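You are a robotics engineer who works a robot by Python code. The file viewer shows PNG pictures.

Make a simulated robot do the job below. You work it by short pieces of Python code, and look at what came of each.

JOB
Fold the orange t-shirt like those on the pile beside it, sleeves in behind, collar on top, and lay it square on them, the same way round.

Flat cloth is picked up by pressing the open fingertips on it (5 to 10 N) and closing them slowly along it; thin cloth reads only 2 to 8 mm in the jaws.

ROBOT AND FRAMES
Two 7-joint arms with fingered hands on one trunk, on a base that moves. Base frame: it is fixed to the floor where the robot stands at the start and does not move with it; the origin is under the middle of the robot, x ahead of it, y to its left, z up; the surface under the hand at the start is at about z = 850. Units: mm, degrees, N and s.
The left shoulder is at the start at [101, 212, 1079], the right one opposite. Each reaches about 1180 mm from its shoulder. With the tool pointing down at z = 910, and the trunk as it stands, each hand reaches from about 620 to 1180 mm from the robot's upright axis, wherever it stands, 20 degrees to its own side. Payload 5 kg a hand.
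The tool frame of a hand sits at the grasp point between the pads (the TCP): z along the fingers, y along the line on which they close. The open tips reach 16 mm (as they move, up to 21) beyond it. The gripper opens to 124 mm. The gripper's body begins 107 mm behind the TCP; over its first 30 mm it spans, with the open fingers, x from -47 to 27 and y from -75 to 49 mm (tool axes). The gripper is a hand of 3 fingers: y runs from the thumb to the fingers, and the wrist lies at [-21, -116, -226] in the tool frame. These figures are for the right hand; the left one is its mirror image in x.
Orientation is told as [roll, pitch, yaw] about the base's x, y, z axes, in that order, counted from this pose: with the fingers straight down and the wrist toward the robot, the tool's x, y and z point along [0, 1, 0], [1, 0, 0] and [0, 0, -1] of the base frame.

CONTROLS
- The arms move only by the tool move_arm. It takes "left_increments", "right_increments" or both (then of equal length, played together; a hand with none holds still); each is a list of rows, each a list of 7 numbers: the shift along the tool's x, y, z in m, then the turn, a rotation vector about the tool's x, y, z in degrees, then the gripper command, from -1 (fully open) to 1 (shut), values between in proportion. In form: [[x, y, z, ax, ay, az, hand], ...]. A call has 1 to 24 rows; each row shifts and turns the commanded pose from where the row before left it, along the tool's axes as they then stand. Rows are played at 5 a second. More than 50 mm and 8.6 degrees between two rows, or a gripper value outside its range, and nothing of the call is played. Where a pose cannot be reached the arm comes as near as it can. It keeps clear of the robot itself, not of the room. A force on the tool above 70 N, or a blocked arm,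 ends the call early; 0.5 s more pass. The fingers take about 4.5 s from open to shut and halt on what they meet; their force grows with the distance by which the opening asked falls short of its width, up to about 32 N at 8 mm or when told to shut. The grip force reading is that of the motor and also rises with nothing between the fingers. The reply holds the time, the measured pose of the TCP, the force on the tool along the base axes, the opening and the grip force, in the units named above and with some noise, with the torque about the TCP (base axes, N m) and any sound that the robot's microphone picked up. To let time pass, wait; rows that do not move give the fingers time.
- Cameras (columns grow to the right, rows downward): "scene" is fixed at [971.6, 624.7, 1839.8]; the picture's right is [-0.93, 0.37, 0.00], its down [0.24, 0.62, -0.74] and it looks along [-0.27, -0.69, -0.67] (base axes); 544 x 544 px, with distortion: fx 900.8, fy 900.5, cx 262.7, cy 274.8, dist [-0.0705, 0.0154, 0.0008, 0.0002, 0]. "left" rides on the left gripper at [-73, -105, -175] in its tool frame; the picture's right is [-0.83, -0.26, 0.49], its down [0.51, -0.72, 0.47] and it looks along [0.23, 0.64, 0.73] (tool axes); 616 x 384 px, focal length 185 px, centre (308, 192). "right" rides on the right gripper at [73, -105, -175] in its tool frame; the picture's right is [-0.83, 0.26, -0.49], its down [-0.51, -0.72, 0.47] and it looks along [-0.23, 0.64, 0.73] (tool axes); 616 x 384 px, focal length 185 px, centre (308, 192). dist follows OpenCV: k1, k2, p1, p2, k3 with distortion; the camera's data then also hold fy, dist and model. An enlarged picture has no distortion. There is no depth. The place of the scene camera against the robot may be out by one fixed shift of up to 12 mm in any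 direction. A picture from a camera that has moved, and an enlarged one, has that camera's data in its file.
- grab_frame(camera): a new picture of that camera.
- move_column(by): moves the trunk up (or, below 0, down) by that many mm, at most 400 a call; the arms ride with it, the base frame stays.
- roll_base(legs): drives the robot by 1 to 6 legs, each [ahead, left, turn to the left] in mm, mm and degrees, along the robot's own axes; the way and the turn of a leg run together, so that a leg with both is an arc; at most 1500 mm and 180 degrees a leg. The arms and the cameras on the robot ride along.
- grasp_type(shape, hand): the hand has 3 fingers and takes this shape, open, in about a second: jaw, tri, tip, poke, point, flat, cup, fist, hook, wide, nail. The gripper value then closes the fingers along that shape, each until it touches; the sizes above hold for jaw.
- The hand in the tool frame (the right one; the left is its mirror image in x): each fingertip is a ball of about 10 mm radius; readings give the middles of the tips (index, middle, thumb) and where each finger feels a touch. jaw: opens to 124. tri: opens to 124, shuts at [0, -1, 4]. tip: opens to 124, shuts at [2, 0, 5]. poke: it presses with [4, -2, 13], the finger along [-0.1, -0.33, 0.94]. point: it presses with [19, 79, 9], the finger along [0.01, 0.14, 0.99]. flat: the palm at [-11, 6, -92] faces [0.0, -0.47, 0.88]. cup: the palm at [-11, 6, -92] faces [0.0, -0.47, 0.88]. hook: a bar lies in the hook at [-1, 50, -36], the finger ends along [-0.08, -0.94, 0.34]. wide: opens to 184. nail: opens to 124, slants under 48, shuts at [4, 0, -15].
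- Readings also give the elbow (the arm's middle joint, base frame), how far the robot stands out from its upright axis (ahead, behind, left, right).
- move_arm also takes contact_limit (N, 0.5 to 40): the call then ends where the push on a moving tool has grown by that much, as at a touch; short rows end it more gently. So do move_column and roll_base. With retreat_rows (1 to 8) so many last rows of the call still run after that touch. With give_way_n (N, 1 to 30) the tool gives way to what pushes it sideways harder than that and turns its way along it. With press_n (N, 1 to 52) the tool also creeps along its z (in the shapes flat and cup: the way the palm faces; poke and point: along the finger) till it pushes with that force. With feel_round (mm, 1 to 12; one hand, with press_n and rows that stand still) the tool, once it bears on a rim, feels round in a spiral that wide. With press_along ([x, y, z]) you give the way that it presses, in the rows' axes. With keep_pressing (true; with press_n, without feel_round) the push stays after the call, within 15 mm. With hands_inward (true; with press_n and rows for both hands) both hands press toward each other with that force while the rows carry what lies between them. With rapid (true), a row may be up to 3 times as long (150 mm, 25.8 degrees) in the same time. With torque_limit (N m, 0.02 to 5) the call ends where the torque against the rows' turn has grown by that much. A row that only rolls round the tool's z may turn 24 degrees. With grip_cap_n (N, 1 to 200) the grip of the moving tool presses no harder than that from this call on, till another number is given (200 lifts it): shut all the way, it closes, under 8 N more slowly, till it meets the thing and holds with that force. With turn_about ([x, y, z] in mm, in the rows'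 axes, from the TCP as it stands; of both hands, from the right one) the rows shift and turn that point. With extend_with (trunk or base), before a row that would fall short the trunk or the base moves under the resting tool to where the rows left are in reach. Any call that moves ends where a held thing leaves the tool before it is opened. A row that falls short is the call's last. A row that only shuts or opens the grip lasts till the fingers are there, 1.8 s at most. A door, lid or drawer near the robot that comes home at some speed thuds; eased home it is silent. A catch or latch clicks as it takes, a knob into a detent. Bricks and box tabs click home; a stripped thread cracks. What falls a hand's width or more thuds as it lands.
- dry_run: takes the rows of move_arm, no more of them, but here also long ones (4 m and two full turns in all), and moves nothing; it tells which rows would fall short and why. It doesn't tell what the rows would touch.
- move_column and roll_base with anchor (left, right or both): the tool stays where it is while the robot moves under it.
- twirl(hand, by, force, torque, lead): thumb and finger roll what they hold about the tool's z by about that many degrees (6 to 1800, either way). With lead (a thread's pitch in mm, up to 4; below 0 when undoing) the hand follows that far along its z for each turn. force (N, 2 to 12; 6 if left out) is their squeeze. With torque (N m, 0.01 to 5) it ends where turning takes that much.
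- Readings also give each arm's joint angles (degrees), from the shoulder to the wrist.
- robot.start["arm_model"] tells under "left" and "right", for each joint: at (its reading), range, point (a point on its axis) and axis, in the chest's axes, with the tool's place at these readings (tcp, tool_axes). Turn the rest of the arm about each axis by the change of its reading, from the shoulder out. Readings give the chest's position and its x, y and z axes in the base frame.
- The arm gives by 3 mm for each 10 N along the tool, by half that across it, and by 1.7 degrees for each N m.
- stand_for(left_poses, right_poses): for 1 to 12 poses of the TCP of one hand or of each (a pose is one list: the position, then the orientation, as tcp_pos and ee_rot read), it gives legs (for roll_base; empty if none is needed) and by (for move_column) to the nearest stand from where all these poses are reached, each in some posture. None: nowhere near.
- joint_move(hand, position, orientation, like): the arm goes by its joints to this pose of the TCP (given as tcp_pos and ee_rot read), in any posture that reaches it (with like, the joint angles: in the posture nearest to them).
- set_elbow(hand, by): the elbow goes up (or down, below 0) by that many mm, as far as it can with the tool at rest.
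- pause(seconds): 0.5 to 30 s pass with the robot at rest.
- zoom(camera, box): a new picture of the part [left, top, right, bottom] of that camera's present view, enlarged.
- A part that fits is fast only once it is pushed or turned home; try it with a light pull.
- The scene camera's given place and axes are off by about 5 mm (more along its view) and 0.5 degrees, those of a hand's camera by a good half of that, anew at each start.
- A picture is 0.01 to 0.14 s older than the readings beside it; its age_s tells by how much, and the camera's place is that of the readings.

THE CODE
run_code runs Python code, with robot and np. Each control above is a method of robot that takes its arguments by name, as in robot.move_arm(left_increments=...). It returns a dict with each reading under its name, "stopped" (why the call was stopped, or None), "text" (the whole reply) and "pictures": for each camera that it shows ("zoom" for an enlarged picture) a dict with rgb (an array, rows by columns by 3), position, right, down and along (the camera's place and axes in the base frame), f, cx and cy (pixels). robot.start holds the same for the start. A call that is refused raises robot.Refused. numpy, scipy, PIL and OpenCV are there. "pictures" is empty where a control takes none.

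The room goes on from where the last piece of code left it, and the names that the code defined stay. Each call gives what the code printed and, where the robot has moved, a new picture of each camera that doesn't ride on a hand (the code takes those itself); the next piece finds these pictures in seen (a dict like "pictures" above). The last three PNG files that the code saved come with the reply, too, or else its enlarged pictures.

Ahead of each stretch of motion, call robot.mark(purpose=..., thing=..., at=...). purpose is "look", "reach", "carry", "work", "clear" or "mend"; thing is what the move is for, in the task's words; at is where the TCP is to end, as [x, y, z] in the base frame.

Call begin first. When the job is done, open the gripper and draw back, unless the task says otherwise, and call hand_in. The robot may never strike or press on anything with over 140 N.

Request:
begin()

```text
The code runs in /workdir/runs/start0.
t: 0.0
left_tcp_pos: [778.4, 179.4, 1123.3]
left_ee_rot: [0.1, 0.4, 0.3]
left_force: [0.0, 0.0, 0.0]
left_wrist_torque: [0.0, 0.0, 0.0]
left_finger_gap: 123.9
left_finger_force: 0.0
left_shape: jaw
left_fingertips: [[-9.7, 70.5, 4.0], [16.1, 72.1, 5.6], [0.0, -71.8, 1.8]]
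left_joint angles: [134.6, 45.6, -66.5, 103.7, 71.4, -96.9, 53.2]
left_elbow: [453.0, 530.0, 1142.9]
right_tcp_pos: [570.8, -451.8, 1166.9]
right_ee_rot: [0.1, 0.3, -0.1]
right_force: [0.0, 0.0, 0.0]
right_wrist_torque: [0.0, 0.0, 0.0]
right_finger_gap: 123.5
right_finger_force: 0.2
right_shape: jaw
right_fingertips: [[9.3, 71.2, 3.9], [-15.0, 71.8, 5.5], [0.1, -71.2, 1.3]]
right_joint angles: [55.4, 110.3, 10.4, 117.2, 103.9, -74.0, 30.4]
right_elbow: [78.0, -658.3, 1253.1]
trunk travel left (down, up): [-267.0, 296.0]
robot x, y, heading: [0.6, 0.6, -0.0]
stands out: [870.0, 300.0, 620.0, 750.0]
chest position: [84.6, -0.0, 1090.4]
chest axes: [[0.8035, 0.0, -0.5954], [-0.0001, 1.0, 0.0], [0.5954, 0.0, 0.8035]]
at 0 s; pictures: scene
```

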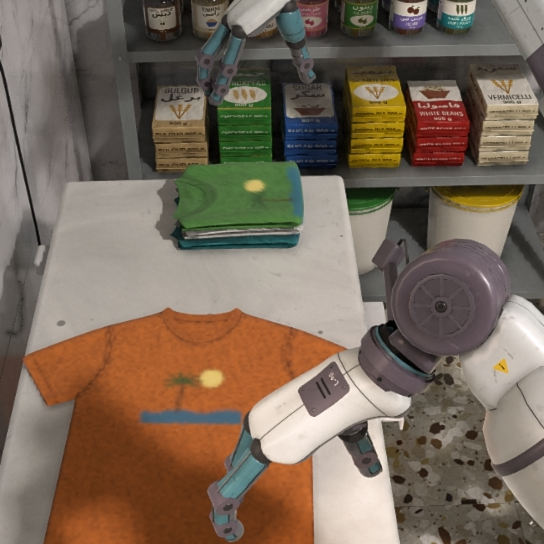

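```python
import json, cv2
from PIL import Image
print(robot.start.keys())
for k,v in robot.start.items():
    if k not in('pictures','text'): print(k, v)
pics={}
for c in ['scene','left','right']:
    r=robot.grab_frame(camera=c)
    p=r['pictures'][c]; pics[c]=p
    print(c,{k:v for k,v in p.items() if k!='rgb'})
    Image.fromarray(p['rgb']).resize((p['rgb'].shape[1]*2,p['rgb'].shape[0]*2),Image.LANCZOS).save(f'{c}0.png')
```

```text
dict_keys(['stopped', 'text', 't', 'left_tcp_pos', 'left_ee_rot', 'left_force', 'left_wrist_torque', 'left_finger_gap', 'left_finger_force', 'left_shape', 'left_fingertips', 'left_joint angles', 'left_elbow', 'right_tcp_pos', 'right_ee_rot', 'right_force', 'right_wrist_torque', 'right_finger_gap', 'right_finger_force', 'right_shape', 'right_fingertips', 'right_joint angles', 'right_elbow', 'trunk travel left (down, up)', 'robot x, y, heading', 'stands out', 'chest position', 'chest axes', 'pictures', 'arm_model'])
stopped None
t 0.0
left_tcp_pos [778.4, 179.4, 1123.3]
left_ee_rot [0.1, 0.4, 0.3]
left_force [0.0, 0.0, 0.0]
left_wrist_torque [0.0, 0.0, 0.0]
left_finger_gap 123.9
left_finger_force 0.0
left_shape jaw
left_fingertips [[-9.7, 70.5, 4.0], [16.1, 72.1, 5.6], [0.0, -71.8, 1.8]]
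left_joint angles [134.6, 45.6, -66.5, 103.7, 71.4, -96.9, 53.2]
left_elbow [453.0, 530.0, 1142.9]
right_tcp_pos [570.8, -451.8, 1166.9]
right_ee_rot [0.1, 0.3, -0.1]
right_force [0.0, 0.0, 0.0]
right_wrist_torque [0.0, 0.0, 0.0]
right_finger_gap 123.5
right_finger_force 0.2
right_shape jaw
right_fingertips [[9.3, 71.2, 3.9], [-15.0, 71.8, 5.5], [0.1, -71.2, 1.3]]
right_joint angles [55.4, 110.3, 10.4, 117.2, 103.9, -74.0, 30.4]
right_elbow [78.0, -658.3, 1253.1]
trunk travel left (down, up) [-267.0, 296.0]
robot x, y, heading [0.6, 0.6, -0.0]
stands out [870.0, 300.0, 620.0, 750.0]
chest position [84.6, -0.0, 1090.4]
chest axes [[0.8035, 0.0, -0.5954], [-0.0001, 1.0, 0.0], [0.5954, 0.0, 0.8035]]
arm_model {'left': {'at': [134.63, 45.58, -66.47, 103.73, 71.35, -96.91, 53.15], 'range': [[-66.0, 170.0], [-23.0, 147.0], [-147.0, 147.0], [2.0, 144.0], [-164.0, 164.0], [-115.0, 115.0], [-172.0, 172.0]], 'point': [[20.0, 127.9, 0.0], [20.0, 211.7, 0.0], [91.5, 314.2, 70.6], [264.9, 530.4, 261.9], [292.6, 437.8, 371.1], [311.3, 199.7, 553.2], [363.9, 200.0, 537.2]], 'axis': [[0.0, -1.0, 0.0], [-0.7025, 0.0, 0.7116], [-0.498, -0.7143, -0.4917], [0.8471, -0.2794, -0.4521], [-0.0621, 0.7928, -0.6063], [-0.2293, -0.6025, -0.7645], [-0.9569, -0.0044, 0.2905]], 'slides': [False, False, False, False, False, False, False], 'tcp': [537.8, 179.3, 439.3], 'tool_axes': [[-0.0052, 1.0, -0.0021], [0.8079, 0.0055, 0.5894], [0.5894, 0.0014, -0.8079]]}, 'right': {'at': [55.41, 110.32, 10.41, 117.16, 103.85, -74.0, 30.36], 'range': [[-66.0, 170.0], [-23.0, 147.0], [-147.0, 147.0], [2.0, 144.0], [-164.0, 164.0], [-115.0, 115.0], [-172.0, 172.0]], 'point': [[20.0, -128.0, 0.0], [20.0, -211.7, 0.0], [-21.0, -346.3, 28.3], [-101.7, -658.1, 126.8], [-32.8, -618.7, 249.1], [118.3, -473.4, 464.1], [170.9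, -473.4, 448.3]], 'axis': [[0.0, -1.0, 0.0], [-0.5677, 0.0, -0.8232], [-0.2858, -0.9378, 0.1971], [-0.8619, 0.3415, 0.375], [0.5032, 0.4839, 0.716], [0.1451, -0.8641, 0.482], [0.9576, 0.0001, -0.2882]], 'slides': [False, False, False, False, False, False, False], 'tcp': [345.0, -451.9, 350.8], 'tool_axes': [[0.0006, 1.0, 0.0023], [0.8064, -0.0018, 0.5913], [0.5913, 0.0015, -0.8064]]}}
scene {'position': array([ 971.6,  624.7, 1839.8]), 'right': array([-0.9307,  0.3657,  0.    ]), 'down': array([ 0.245 ,  0.6234, -0.7425]), 'along': array([-0.2716, -0.6911, -0.6698]), 'f': 900.8, 'cx': 262.7, 'cy': 274.8, 'fy': 900.5, 'dist': array([-0.0705,  0.0154,  0.0008,  0.0002,  0.    ]), 'model': 'radial', 'age_s': 0.102}
left {'position': array([ 675.6,  105.7, 1298.8]), 'right': array([-0.2611, -0.8314, -0.4905]), 'down': array([-0.7276,  0.5033, -0.466 ]), 'along': array([ 0.6344,  0.2353, -0.7364]), 'f': 185.3, 'cx': 308.0, 'cy': 192.0, 'age_s': 0.105}
right {'position': array([ 466.7, -378.7, 1343. ]), 'right': array([ 0.2627, -0.8308,  0.4907]), 'down': array([-0.725 , -0.5055, -0.4678]), 'along': array([ 0.6367, -0.2329, -0.7351]), 'f': 185.3, 'cx': 308.0, 'cy': 192.0, 'age_s': 0.103}
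at 0 s; pictures: scene0.png, left0.png, right0.png
```

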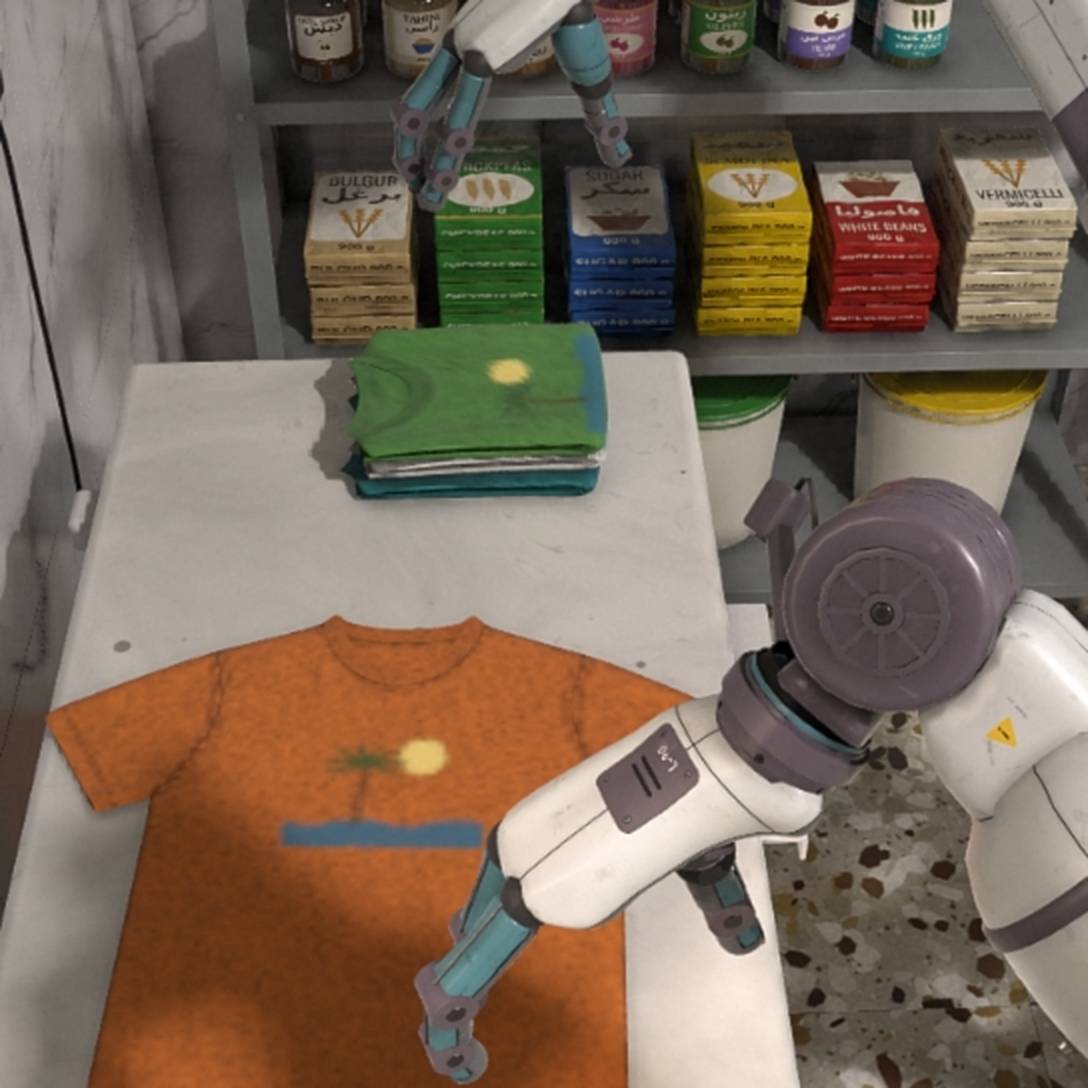

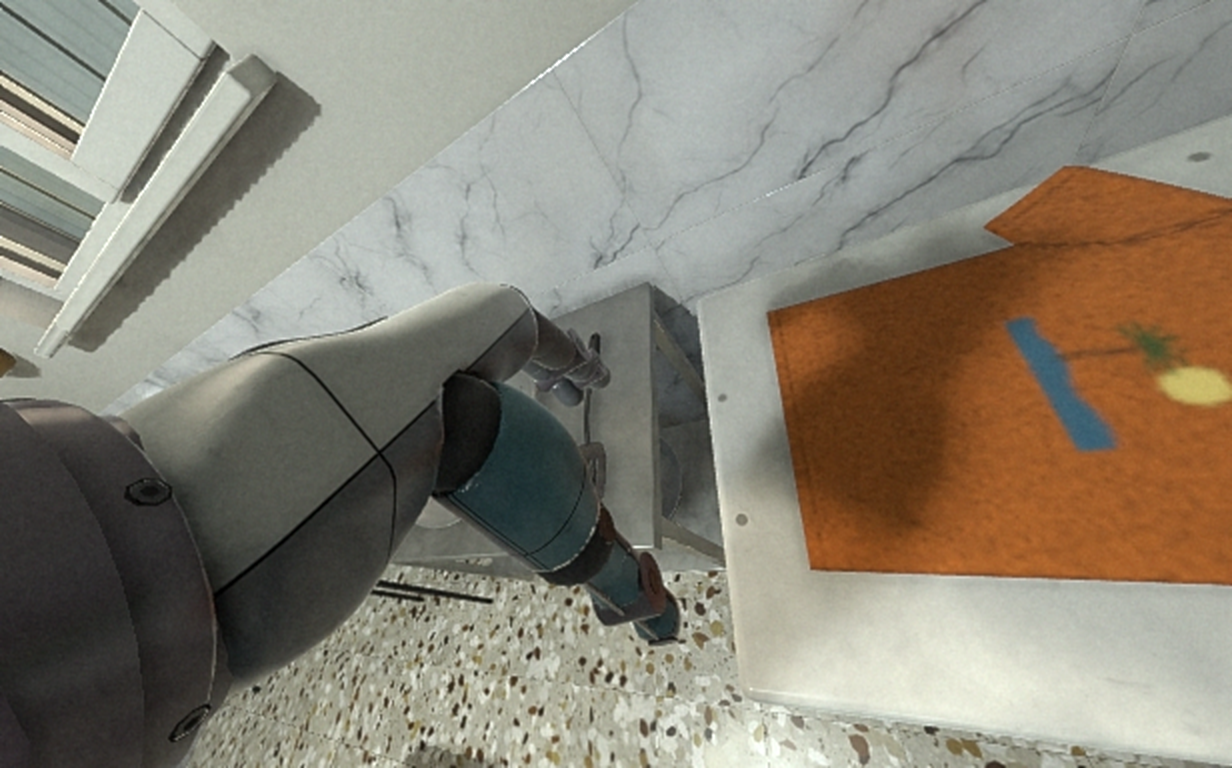

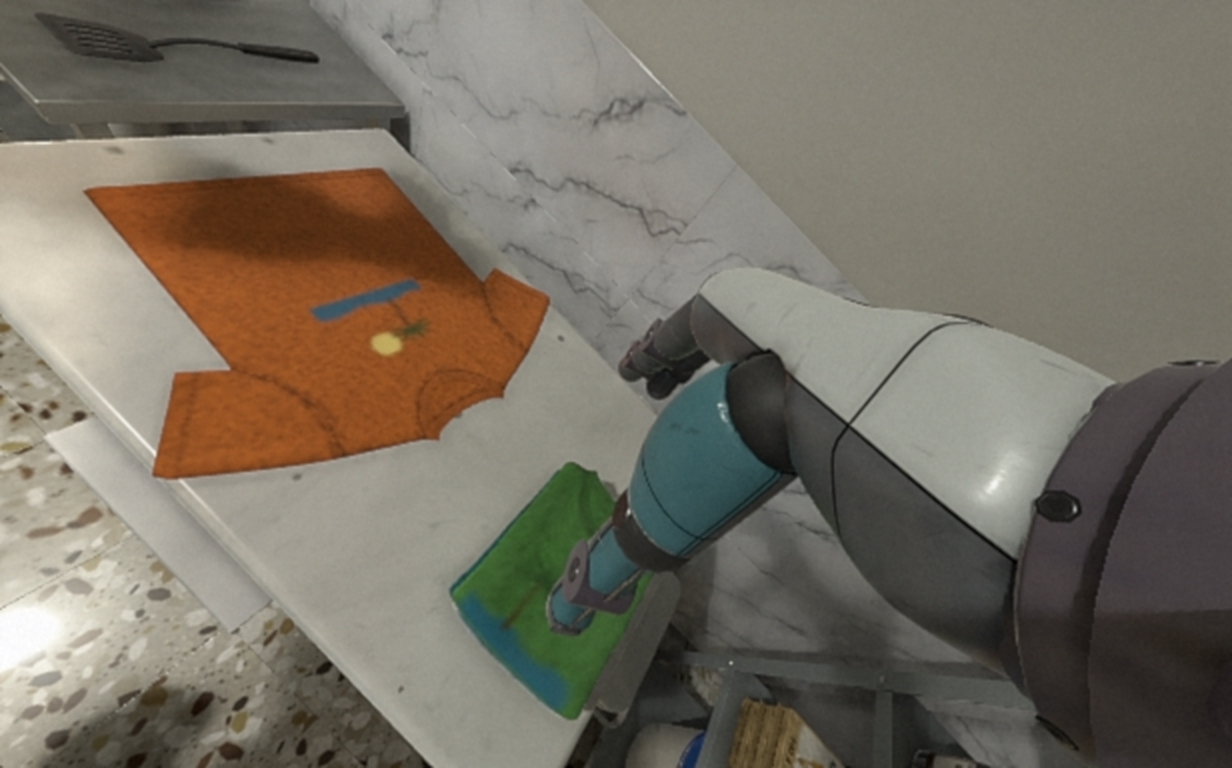

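```python
def proj(p,P):
    P=np.asarray(P,float); d=P-p['position']
    z=d@p['along']; x=(d@p['right'])/z; y=(d@p['down'])/z
    if 'dist' in p and p.get('dist') is not None:
        k1,k2,p1,p2,k3=p['dist']; r2=x*x+y*y; s=1+k1*r2+k2*r2**2+k3*r2**3
        x,y=x*s+2*p1*x*y+p2*(r2+2*x*x), y*s+p1*(r2+2*y*y)+2*p2*x*y
    u=p['cx']+p['f']*x; v=p['cy']+p.get('fy',p['f'])*y
    return np.stack([np.where(z>0,u,-1e4),np.where(z>0,v,-1e4)],-1)
def ray(p,u,v):
    x=(u-p['cx'])/p['f']; y=(v-p['cy'])/p.get('fy',p['f'])
    if 'dist' in p and p.get('dist') is not None:
        q=cv2.undistortPoints(np.array([[[x,y]]],float),np.eye(3),np.array(p['dist'],float))[0,0]; x,y=q
    d=p['along']+x*p['right']+y*p['down']; return d/np.linalg.norm(d)
def back(p,u,v,z=850):
    d=ray(p,u,v); return p['position']+d*(z-p['position'][2])/d[2]
def tri(obs):
    A=np.zeros((3,3));b=np.zeros(3)
    for p,u,v in obs:
        d=ray(p,u,v);M=np.eye(3)-np.outer(d,d);A+=M;b+=M@p['position']
    X=np.linalg.solve(A,b)
    return X,[round(float(np.linalg.norm(np.cross(X-p['position'],ray(p,u,v)))),1) for p,u,v in obs]
def ortho(p,z=850,xr=(250,1350),yr=(-900,600),s=0.8,grid=True):
    H=int((xr[1]-xr[0])*s);W=int((yr[1]-yr[0])*s)
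    X=xr[1]-np.arange(H)/s; Y=yr[1]-np.arange(W)/s
    P=np.stack([np.repeat(X[:,None],W,1),np.repeat(Y[None],H,0),np.full((H,W),z)],-1)
    uv=proj(p,P).astype(np.float32)
    im=cv2.remap(p['rgb'],uv[...,0],uv[...,1],cv2.INTER_CUBIC)
    if grid:
        for x in range(int(np.ceil(xr[0]/100))*100,xr[1],100):
            r=int((xr[1]-x)*s); cv2.line(im,(0,r),(W,r),(0,255,255),1); cv2.putText(im,str(x),(2,r-2),0,0.4,(255,0,255),1)
        for y in range(int(np.ceil(yr[0]/100))*100,yr[1],100):
            c=int((yr[1]-y)*s); cv2.line(im,(c,0),(c,H),(0,255,255),1); cv2.putText(im,str(y),(c+2,12),0,0.4,(255,0,255),1)
    return im
for c in pics: Image.fromarray(ortho(pics[c])).save(f'o_{c}.png')
S,L,R=pics['scene'],pics['left'],pics['right']
print('far sleeve top',tri([(S,24,358.5),(L,533,83),(R,274.5,148)]))
print('far sleeve low',tri([(S,48,405),(L,492,113.5),(R,248,134.5)]))
print('dot',tri([(S,61,323),(L,599,78.5),(R,280,169)]))
print('sun',tri([(S,211.5,378.5),(L,597,193),(R,193,171.5)]))
print('hem near',tri([(L,405.5,284.5),(R,42,95)]))
print('hem far',tri([(L,384,156),(R,191,84.5)]))
print('collar far',tri([(S,167,308),(R,251.5,198.5)]))
print('collar near',tri([(S,238.5,308.5),(R,219,220)]))
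```

```text
far sleeve top (array([ 979.71077158, -346.63495024,  858.6127297 ]), [9.2, 9.1, 7.4])
far sleeve low (array([ 964.55065167, -246.73650923,  857.43422899]), [9.5, 8.3, 8.4])
dot (array([ 911.9732684 , -402.3619488 ,  854.49033885]), [8.8, 9.6, 5.4])
sun (array([ 734.55931514, -207.84181269,  858.73097501]), [10.3, 7.3, 6.1])
hem near (array([726.0153396 , 122.63753858, 854.47301144]), [2.1, 2.1])
hem far (array([1035.34659867,   -3.87074727,  846.65300153]), [2.3, 2.3])
collar far (array([ 745.41831592, -373.92573341,  860.73206432]), [5.8, 5.8])
collar near (array([ 644.56199702, -332.70530485,  861.15867743]), [8.5, 8.5])
at 0 s; pictures: o_scene.png, o_left.png, o_right.png
```

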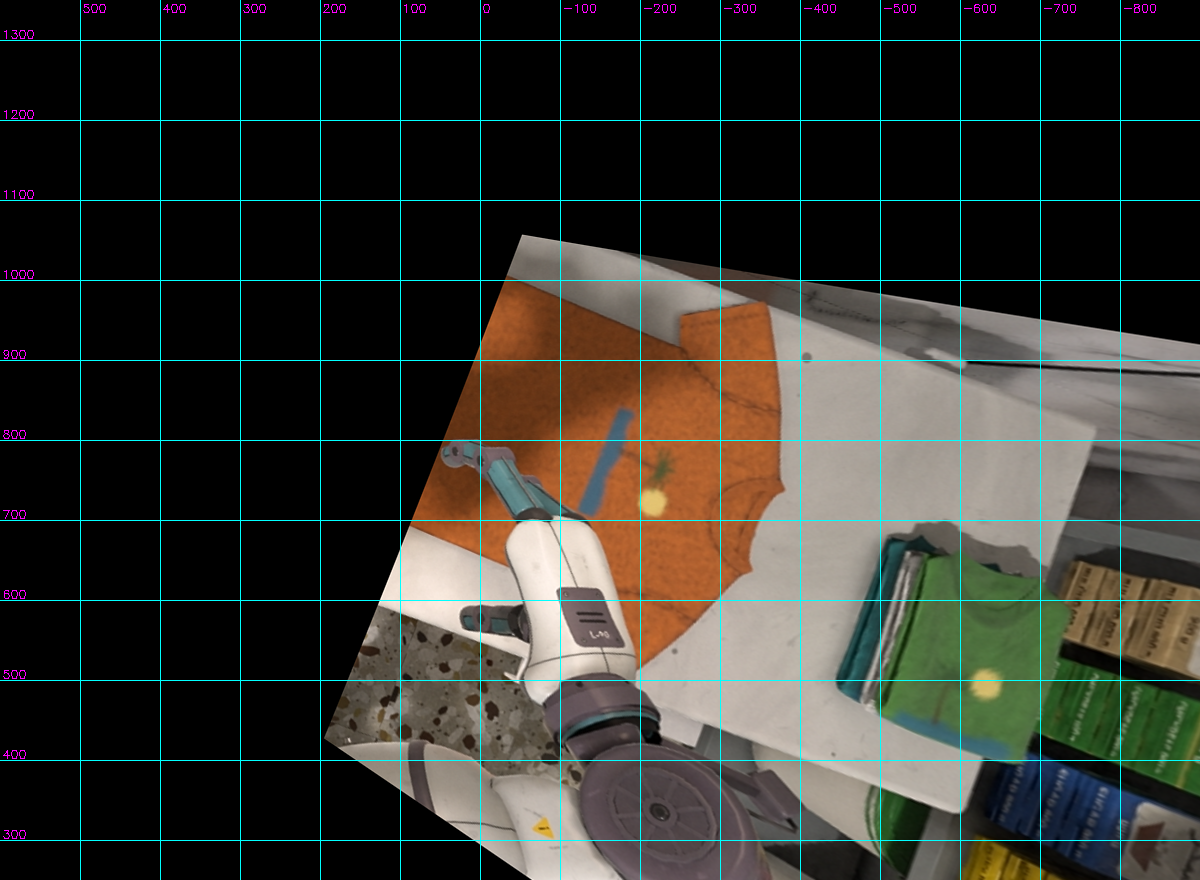

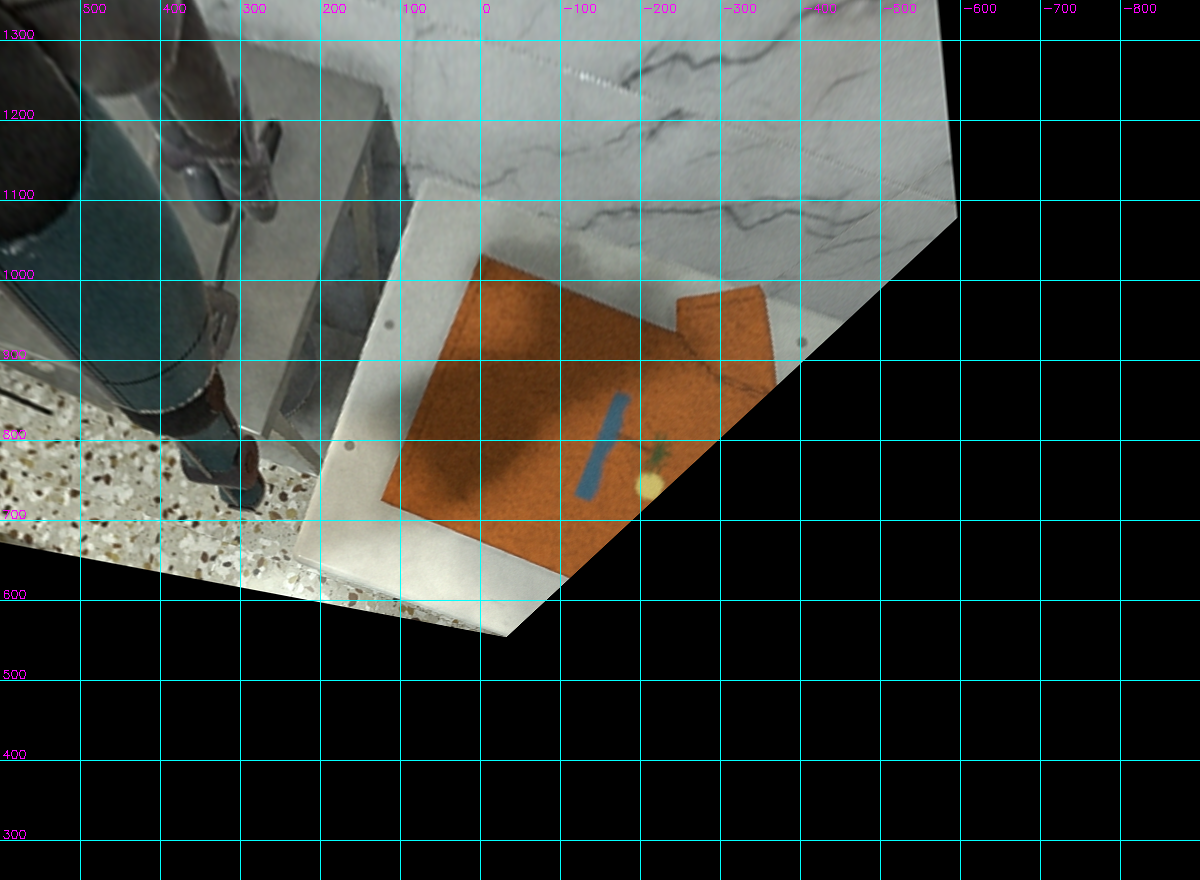

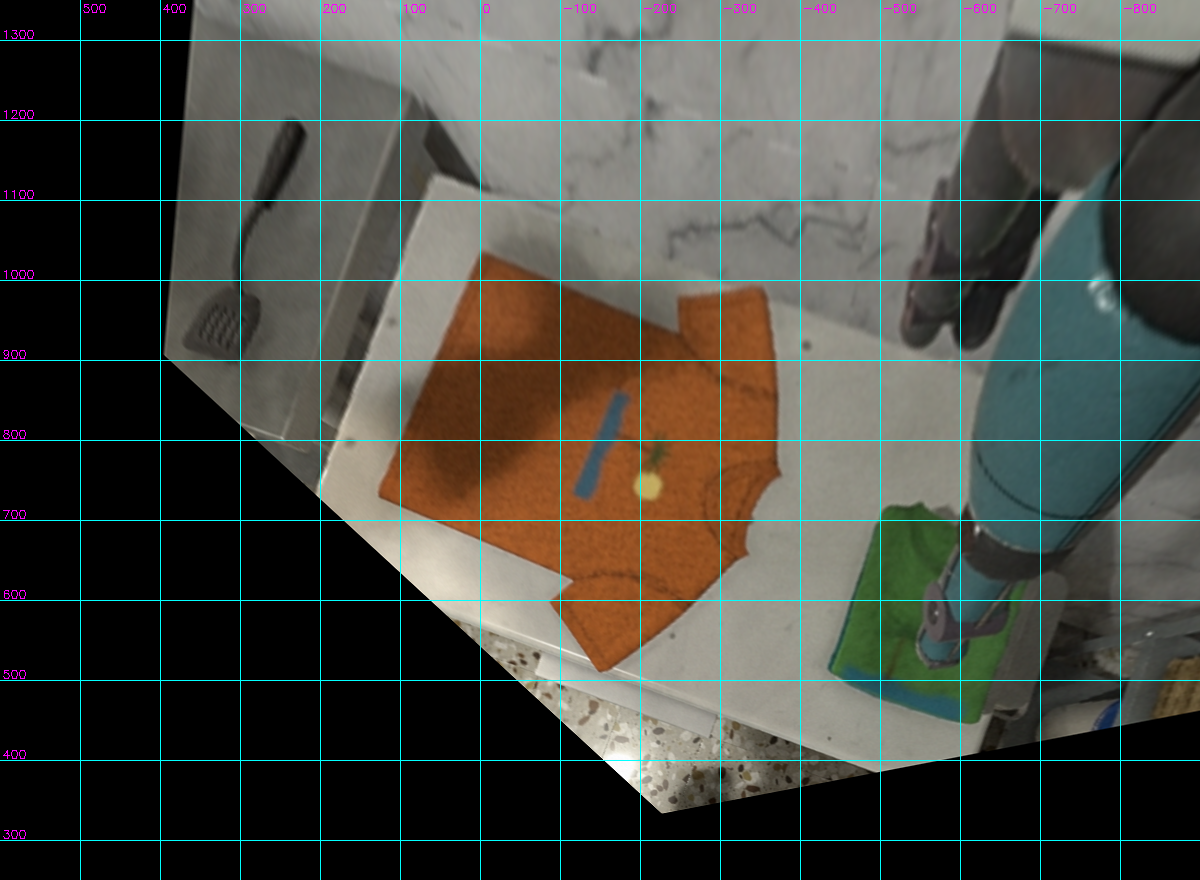

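```python
z1=robot.zoom(camera='scene',box=[160,135,320,275])['pictures']['zoom']
z2=robot.zoom(camera='right',box=[210,220,360,370])['pictures']['zoom']
z3=robot.zoom(camera='scene',box=[10,250,330,544])['pictures']['zoom']
for z in (z1,z2,z3): print(z['rgb'].shape,{k:v for k,v in z.items() if k!='rgb'})
```

```text
(544, 544, 3) {'position': array([ 971.6,  624.7, 1839.8]), 'right': array([-0.9307,  0.3657,  0.    ]), 'down': array([ 0.245 ,  0.6234, -0.7425]), 'along': array([-0.2716, -0.6911, -0.6698]), 'f': 3054.6, 'cx': 349.2, 'cy': 509.5, 'age_s': 0.102}
(384, 616, 3) {'position': array([ 466.7, -378.7, 1343. ]), 'right': array([ 0.2627, -0.8308,  0.4907]), 'down': array([-0.725 , -0.5055, -0.4678]), 'along': array([ 0.6367, -0.2329, -0.7351]), 'f': 474.4, 'cx': 366.9, 'cy': -71.7, 'age_s': 0.103}
(544, 544, 3) {'position': array([ 971.6,  624.7, 1839.8]), 'right': array([-0.9307,  0.3657,  0.    ]), 'down': array([ 0.245 ,  0.6234, -0.7425]), 'along': array([-0.2716, -0.6911, -0.6698]), 'f': 1515.8, 'cx': 430.0, 'cy': 63.9, 'age_s': 0.102}
at 0 s; pictures: 005_zoom.png, 006_zoom.png, 007_zoom.png
```

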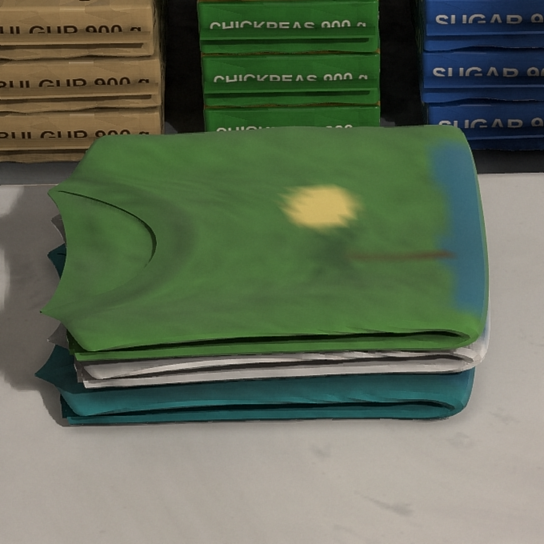

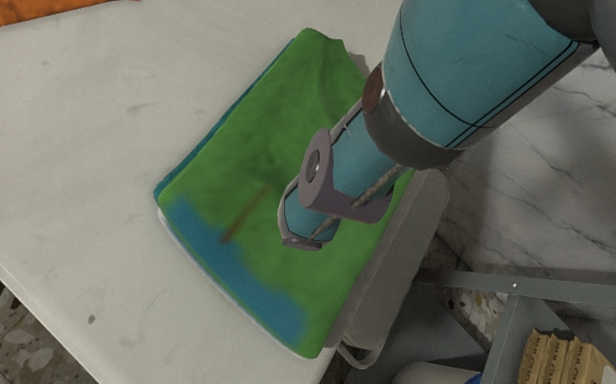

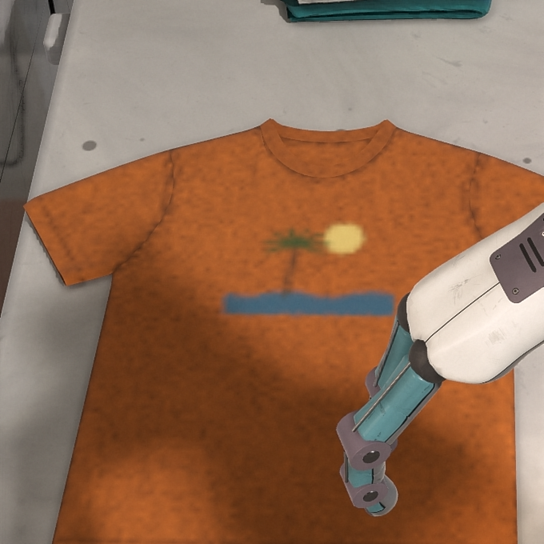

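```python
TH=np.radians(-21.4)
U=np.array([np.cos(TH),np.sin(TH),0]);V=np.array([-np.sin(TH),np.cos(TH),0]);Z=np.array([0,0,1.])
def T2B(u,v,z): return u*U+v*V+z*Z
def B2T(P): P=np.asarray(P,float); return np.array([P@U,P@V,P[2]])
def orthoT(ps,z=852,ur=(480,1080),vr=(-480,480),s=1.3,grid=50):
    if isinstance(ps,dict): ps=[ps]
    H=int((ur[1]-ur[0])*s);W=int((vr[1]-vr[0])*s)
    uu=ur[1]-np.arange(H)/s; vv=vr[1]-np.arange(W)/s
    P=uu[:,None,None]*U+vv[None,:,None]*V+z*Z
    im=np.zeros((H,W,3),np.uint8)
    for p in ps:
        uv=proj(p,P).astype(np.float32); h,w=p['rgb'].shape[:2]
        m=(uv[...,0]>0)&(uv[...,0]<w-1)&(uv[...,1]>0)&(uv[...,1]<h-1)
        t=cv2.remap(p['rgb'],uv[...,0],uv[...,1],cv2.INTER_CUBIC); im[m]=t[m]
    if grid:
        o=im.copy()
        for x in range(int(np.ceil(ur[0]/grid))*grid,ur[1],grid):
            r=int(round((ur[1]-x)*s)); cv2.line(o,(0,r),(W,r),(0,255,255),1)
        for y in range(int(np.ceil(vr[0]/grid))*grid,vr[1],grid):
            c=int(round((vr[1]-y)*s)); cv2.line(o,(c,0),(c,H),(0,255,255),1)
        im=cv2.addWeighted(im,0.7,o,0.3,0)
        for x in range(int(np.ceil(ur[0]/grid))*grid,ur[1],grid):
            cv2.putText(im,str(x),(2,int((ur[1]-x)*s)-2),0,0.4,(255,0,255),1)
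        for y in range(int(np.ceil(vr[0]/grid))*grid,vr[1],grid):
            cv2.putText(im,str(y),(int((vr[1]-y)*s)+2,12),0,0.4,(255,0,255),1)
    return im
def zoom(c,box): return robot.zoom(camera=c,box=[int(b) for b in box])['pictures']['zoom']
def save(n,im): Image.fromarray(im).save(n+'.png')
Rz=[R]+[zoom('right',b) for b in ([0,50,308,242],[60,170,368,362])]
Lz=[L]+[zoom('left',b) for b in ([330,60,616,238],[330,200,616,378])]
Sz=[S]+[zoom('scene',b) for b in ([0,272,272,544],[150,130,400,380])]
save('a',orthoT(Rz));save('b',orthoT(Lz));save('c',orthoT(Sz))
```

```text
at 0 s; pictures: a.png, b.png, c.png
```

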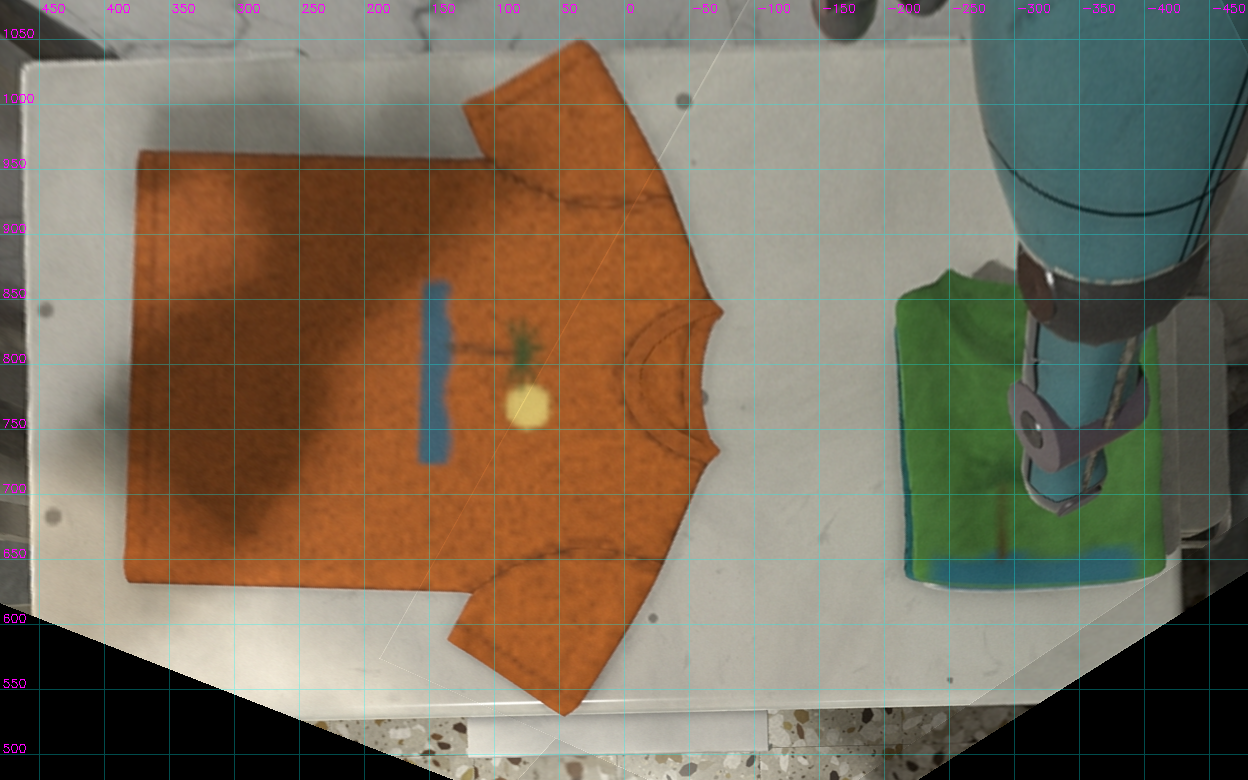

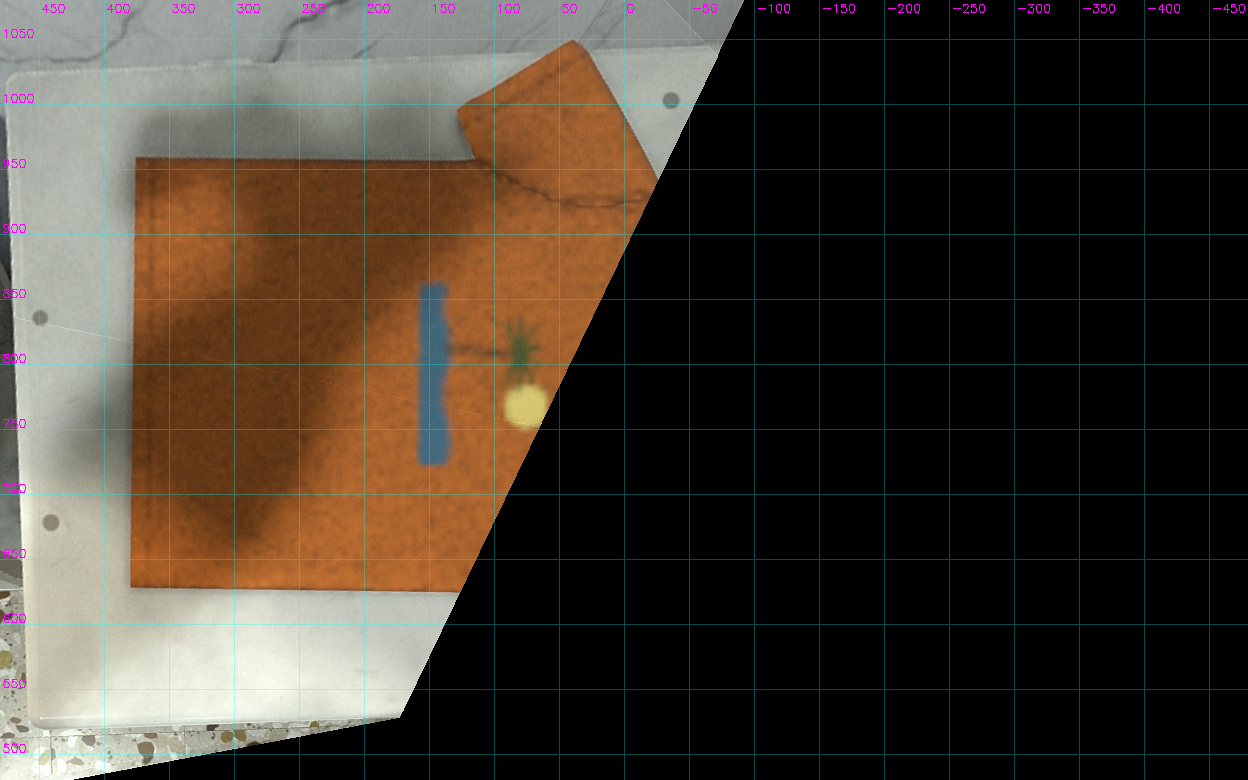

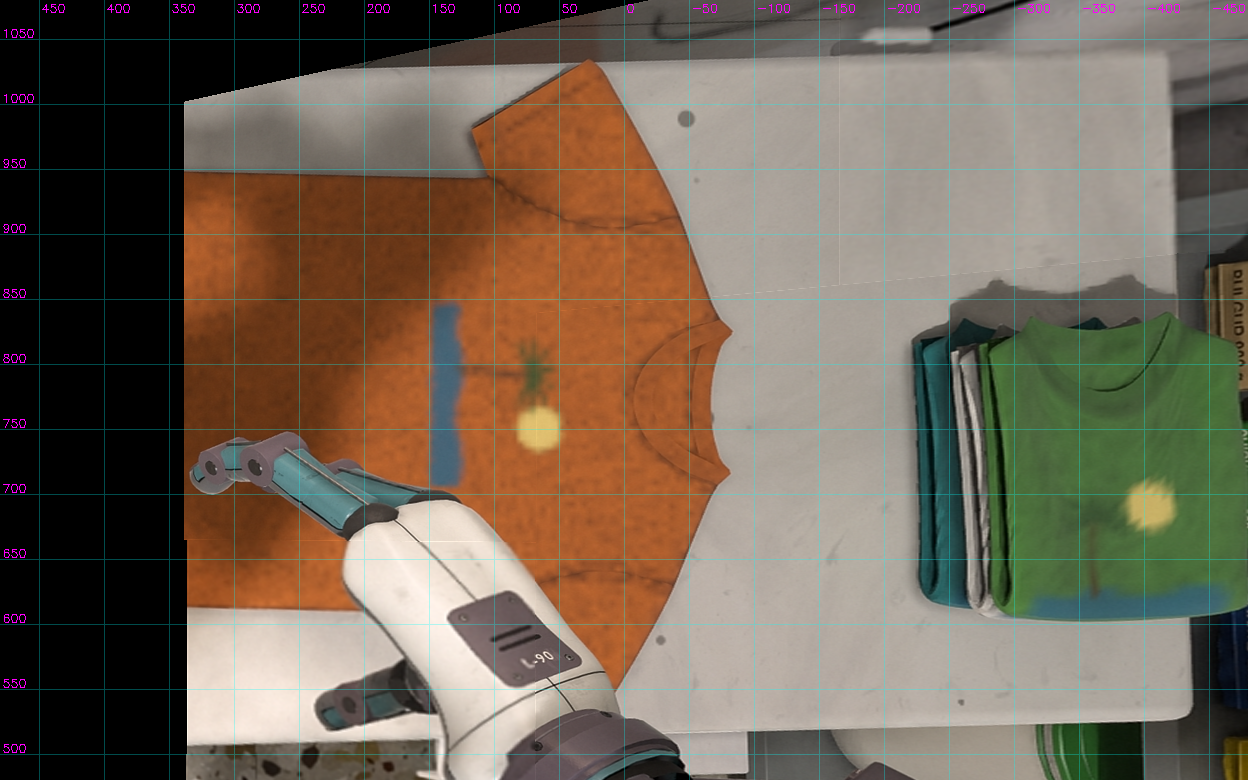

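```python
from scipy.optimize import least_squares
from scipy.spatial.transform import Rotation as Rot
def px2T(x,y,s=1.3,ur=(480,1080),vr=(-480,480),z=852): return T2B(ur[1]-y/s,vr[1]-x/s,z)
# ortho pixel pairs: scene vs mean of hand cams
pairs=[((686,119),(678,101)),((590,59),(577,40)),((471,127),(460,106)),((485,178),(480,160)),((539,428),(527,407)),((732,331),(722,312)),((731,472),(718,451)),((660,640),(652,618)),((961,702),(948,680)),((446,303),(435,283)),((445,486),(434,464))]
obs=np.array([proj(S,px2T(*a)) for a,b in pairs]); PW=np.array([px2T(*b) for a,b in pairs])
def adj(p,x):
    q=dict(p); Rm=Rot.from_rotvec(np.radians(x[3:6])).as_matrix()
    q['position']=p['position']+x[:3]
    for k in('right','down','along'): q[k]=Rm@p[k]
    return q
def res(x): return np.r_[((proj(adj(S,x),PW)-obs)/1.2).ravel(),x[:3]/9,x[3:]/0.4]
XS=least_squares(res,np.zeros(6)).x; print(XS.round(2),np.abs(res(XS)[:-6]).max())
def fixS(p): return adj(p,XS)
z1f=fixS(z1)
print('tip left',[ (B2T(X).round(1),e) for X,e in [tri([(z1f,41,314),(z2,342,40)])]])
print('tip left alt',[ (B2T(X).round(1),e) for X,e in [tri([(z1f,41,314),(z2,308,28)])]])
print('trunk foot',[ (B2T(X).round(1),e) for X,e in [tri([(z1f,455,256),(z2,223,241)])]])
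print('near-left corner',[ (B2T(X).round(1),e) for X,e in [tri([(z1f,484,335),(z2,159,205)])]])
print('near-right corner',[ (B2T(X).round(1),e) for X,e in [tri([(z1f,462,128),(z2,315,357)])]])
for z in (895,905):
    save(f'p{z}',np.hstack([orthoT(z1f,z=z,ur=(580,900),vr=(-460,-180),s=2.2,grid=20),orthoT(z2,z=z,ur=(580,900),vr=(-460,-180),s=2.2,grid=20)]))
```

```text
[11.45 -1.32 -3.7  -0.02 -0.21  0.08] 1.5750857719276232
tip left [(array([ 844.6, -244.4,  897.6]), [0.8, 0.8])]
tip left alt [(array([ 829.9, -212.5,  913.4]), [12.5, 12.5])]
trunk foot [(array([ 640.3, -278.4,  906.7]), [1.3, 1.3])]
near-left corner [(array([ 626.9, -224.4,  899.4]), [0.8, 0.8])]
near-right corner [(array([ 634. , -388.6,  907.2]), [1.5, 1.5])]
at 0 s; pictures: p895.png, p905.png
```

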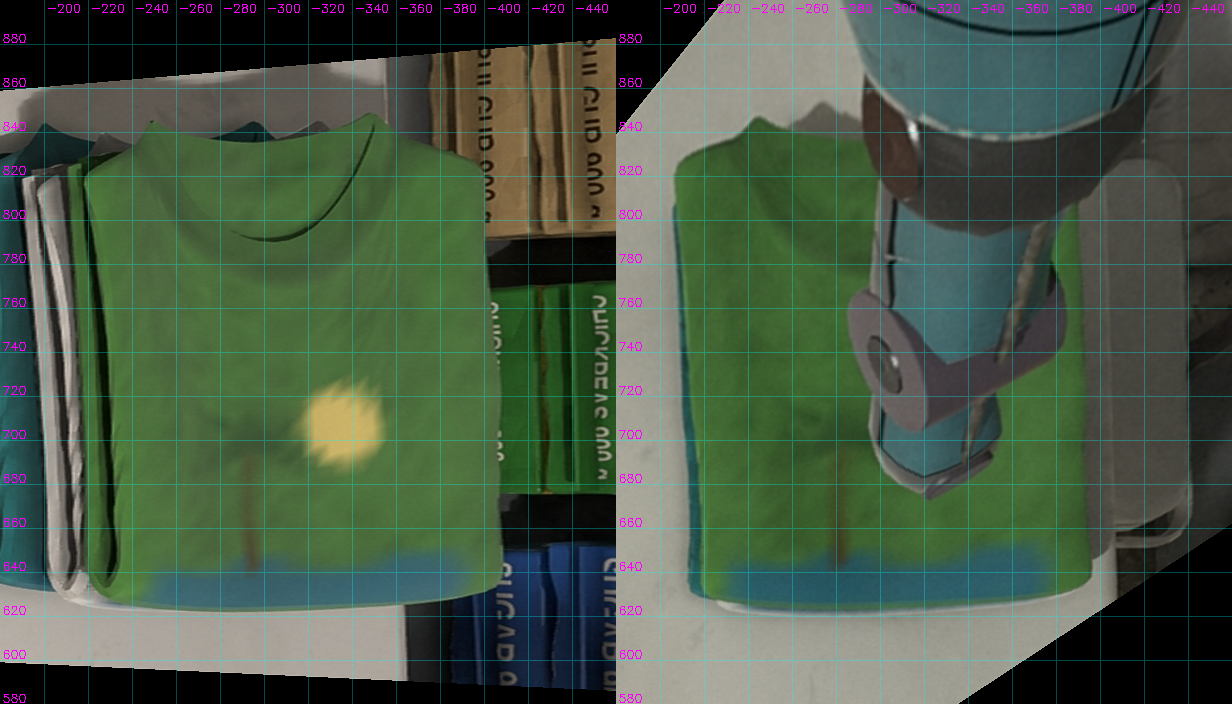

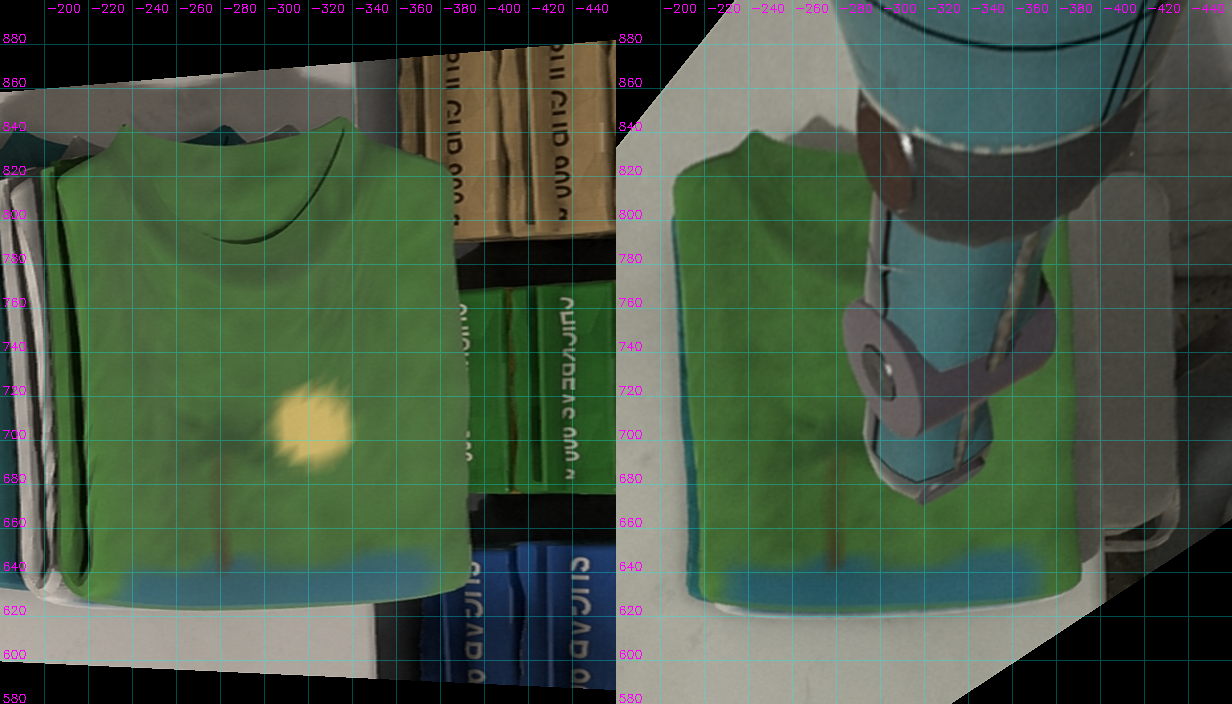

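```python
a=zoom('scene',[165,170,255,260]);b=zoom('scene',[225,170,315,260])
save('a',np.hstack([a['rgb'],b['rgb']]))
a=zoom('scene',[10,330,100,420]);b=zoom('scene',[158,280,248,370])
save('b',np.hstack([a['rgb'],b['rgb']]))
a=zoom('left',[350,230,452,294]);b=zoom('right',[50,180,152,244])
save('c',np.hstack([a['rgb'],b['rgb']]))
```

```text
at 0 s; pictures: a.png, b.png, c.png
```

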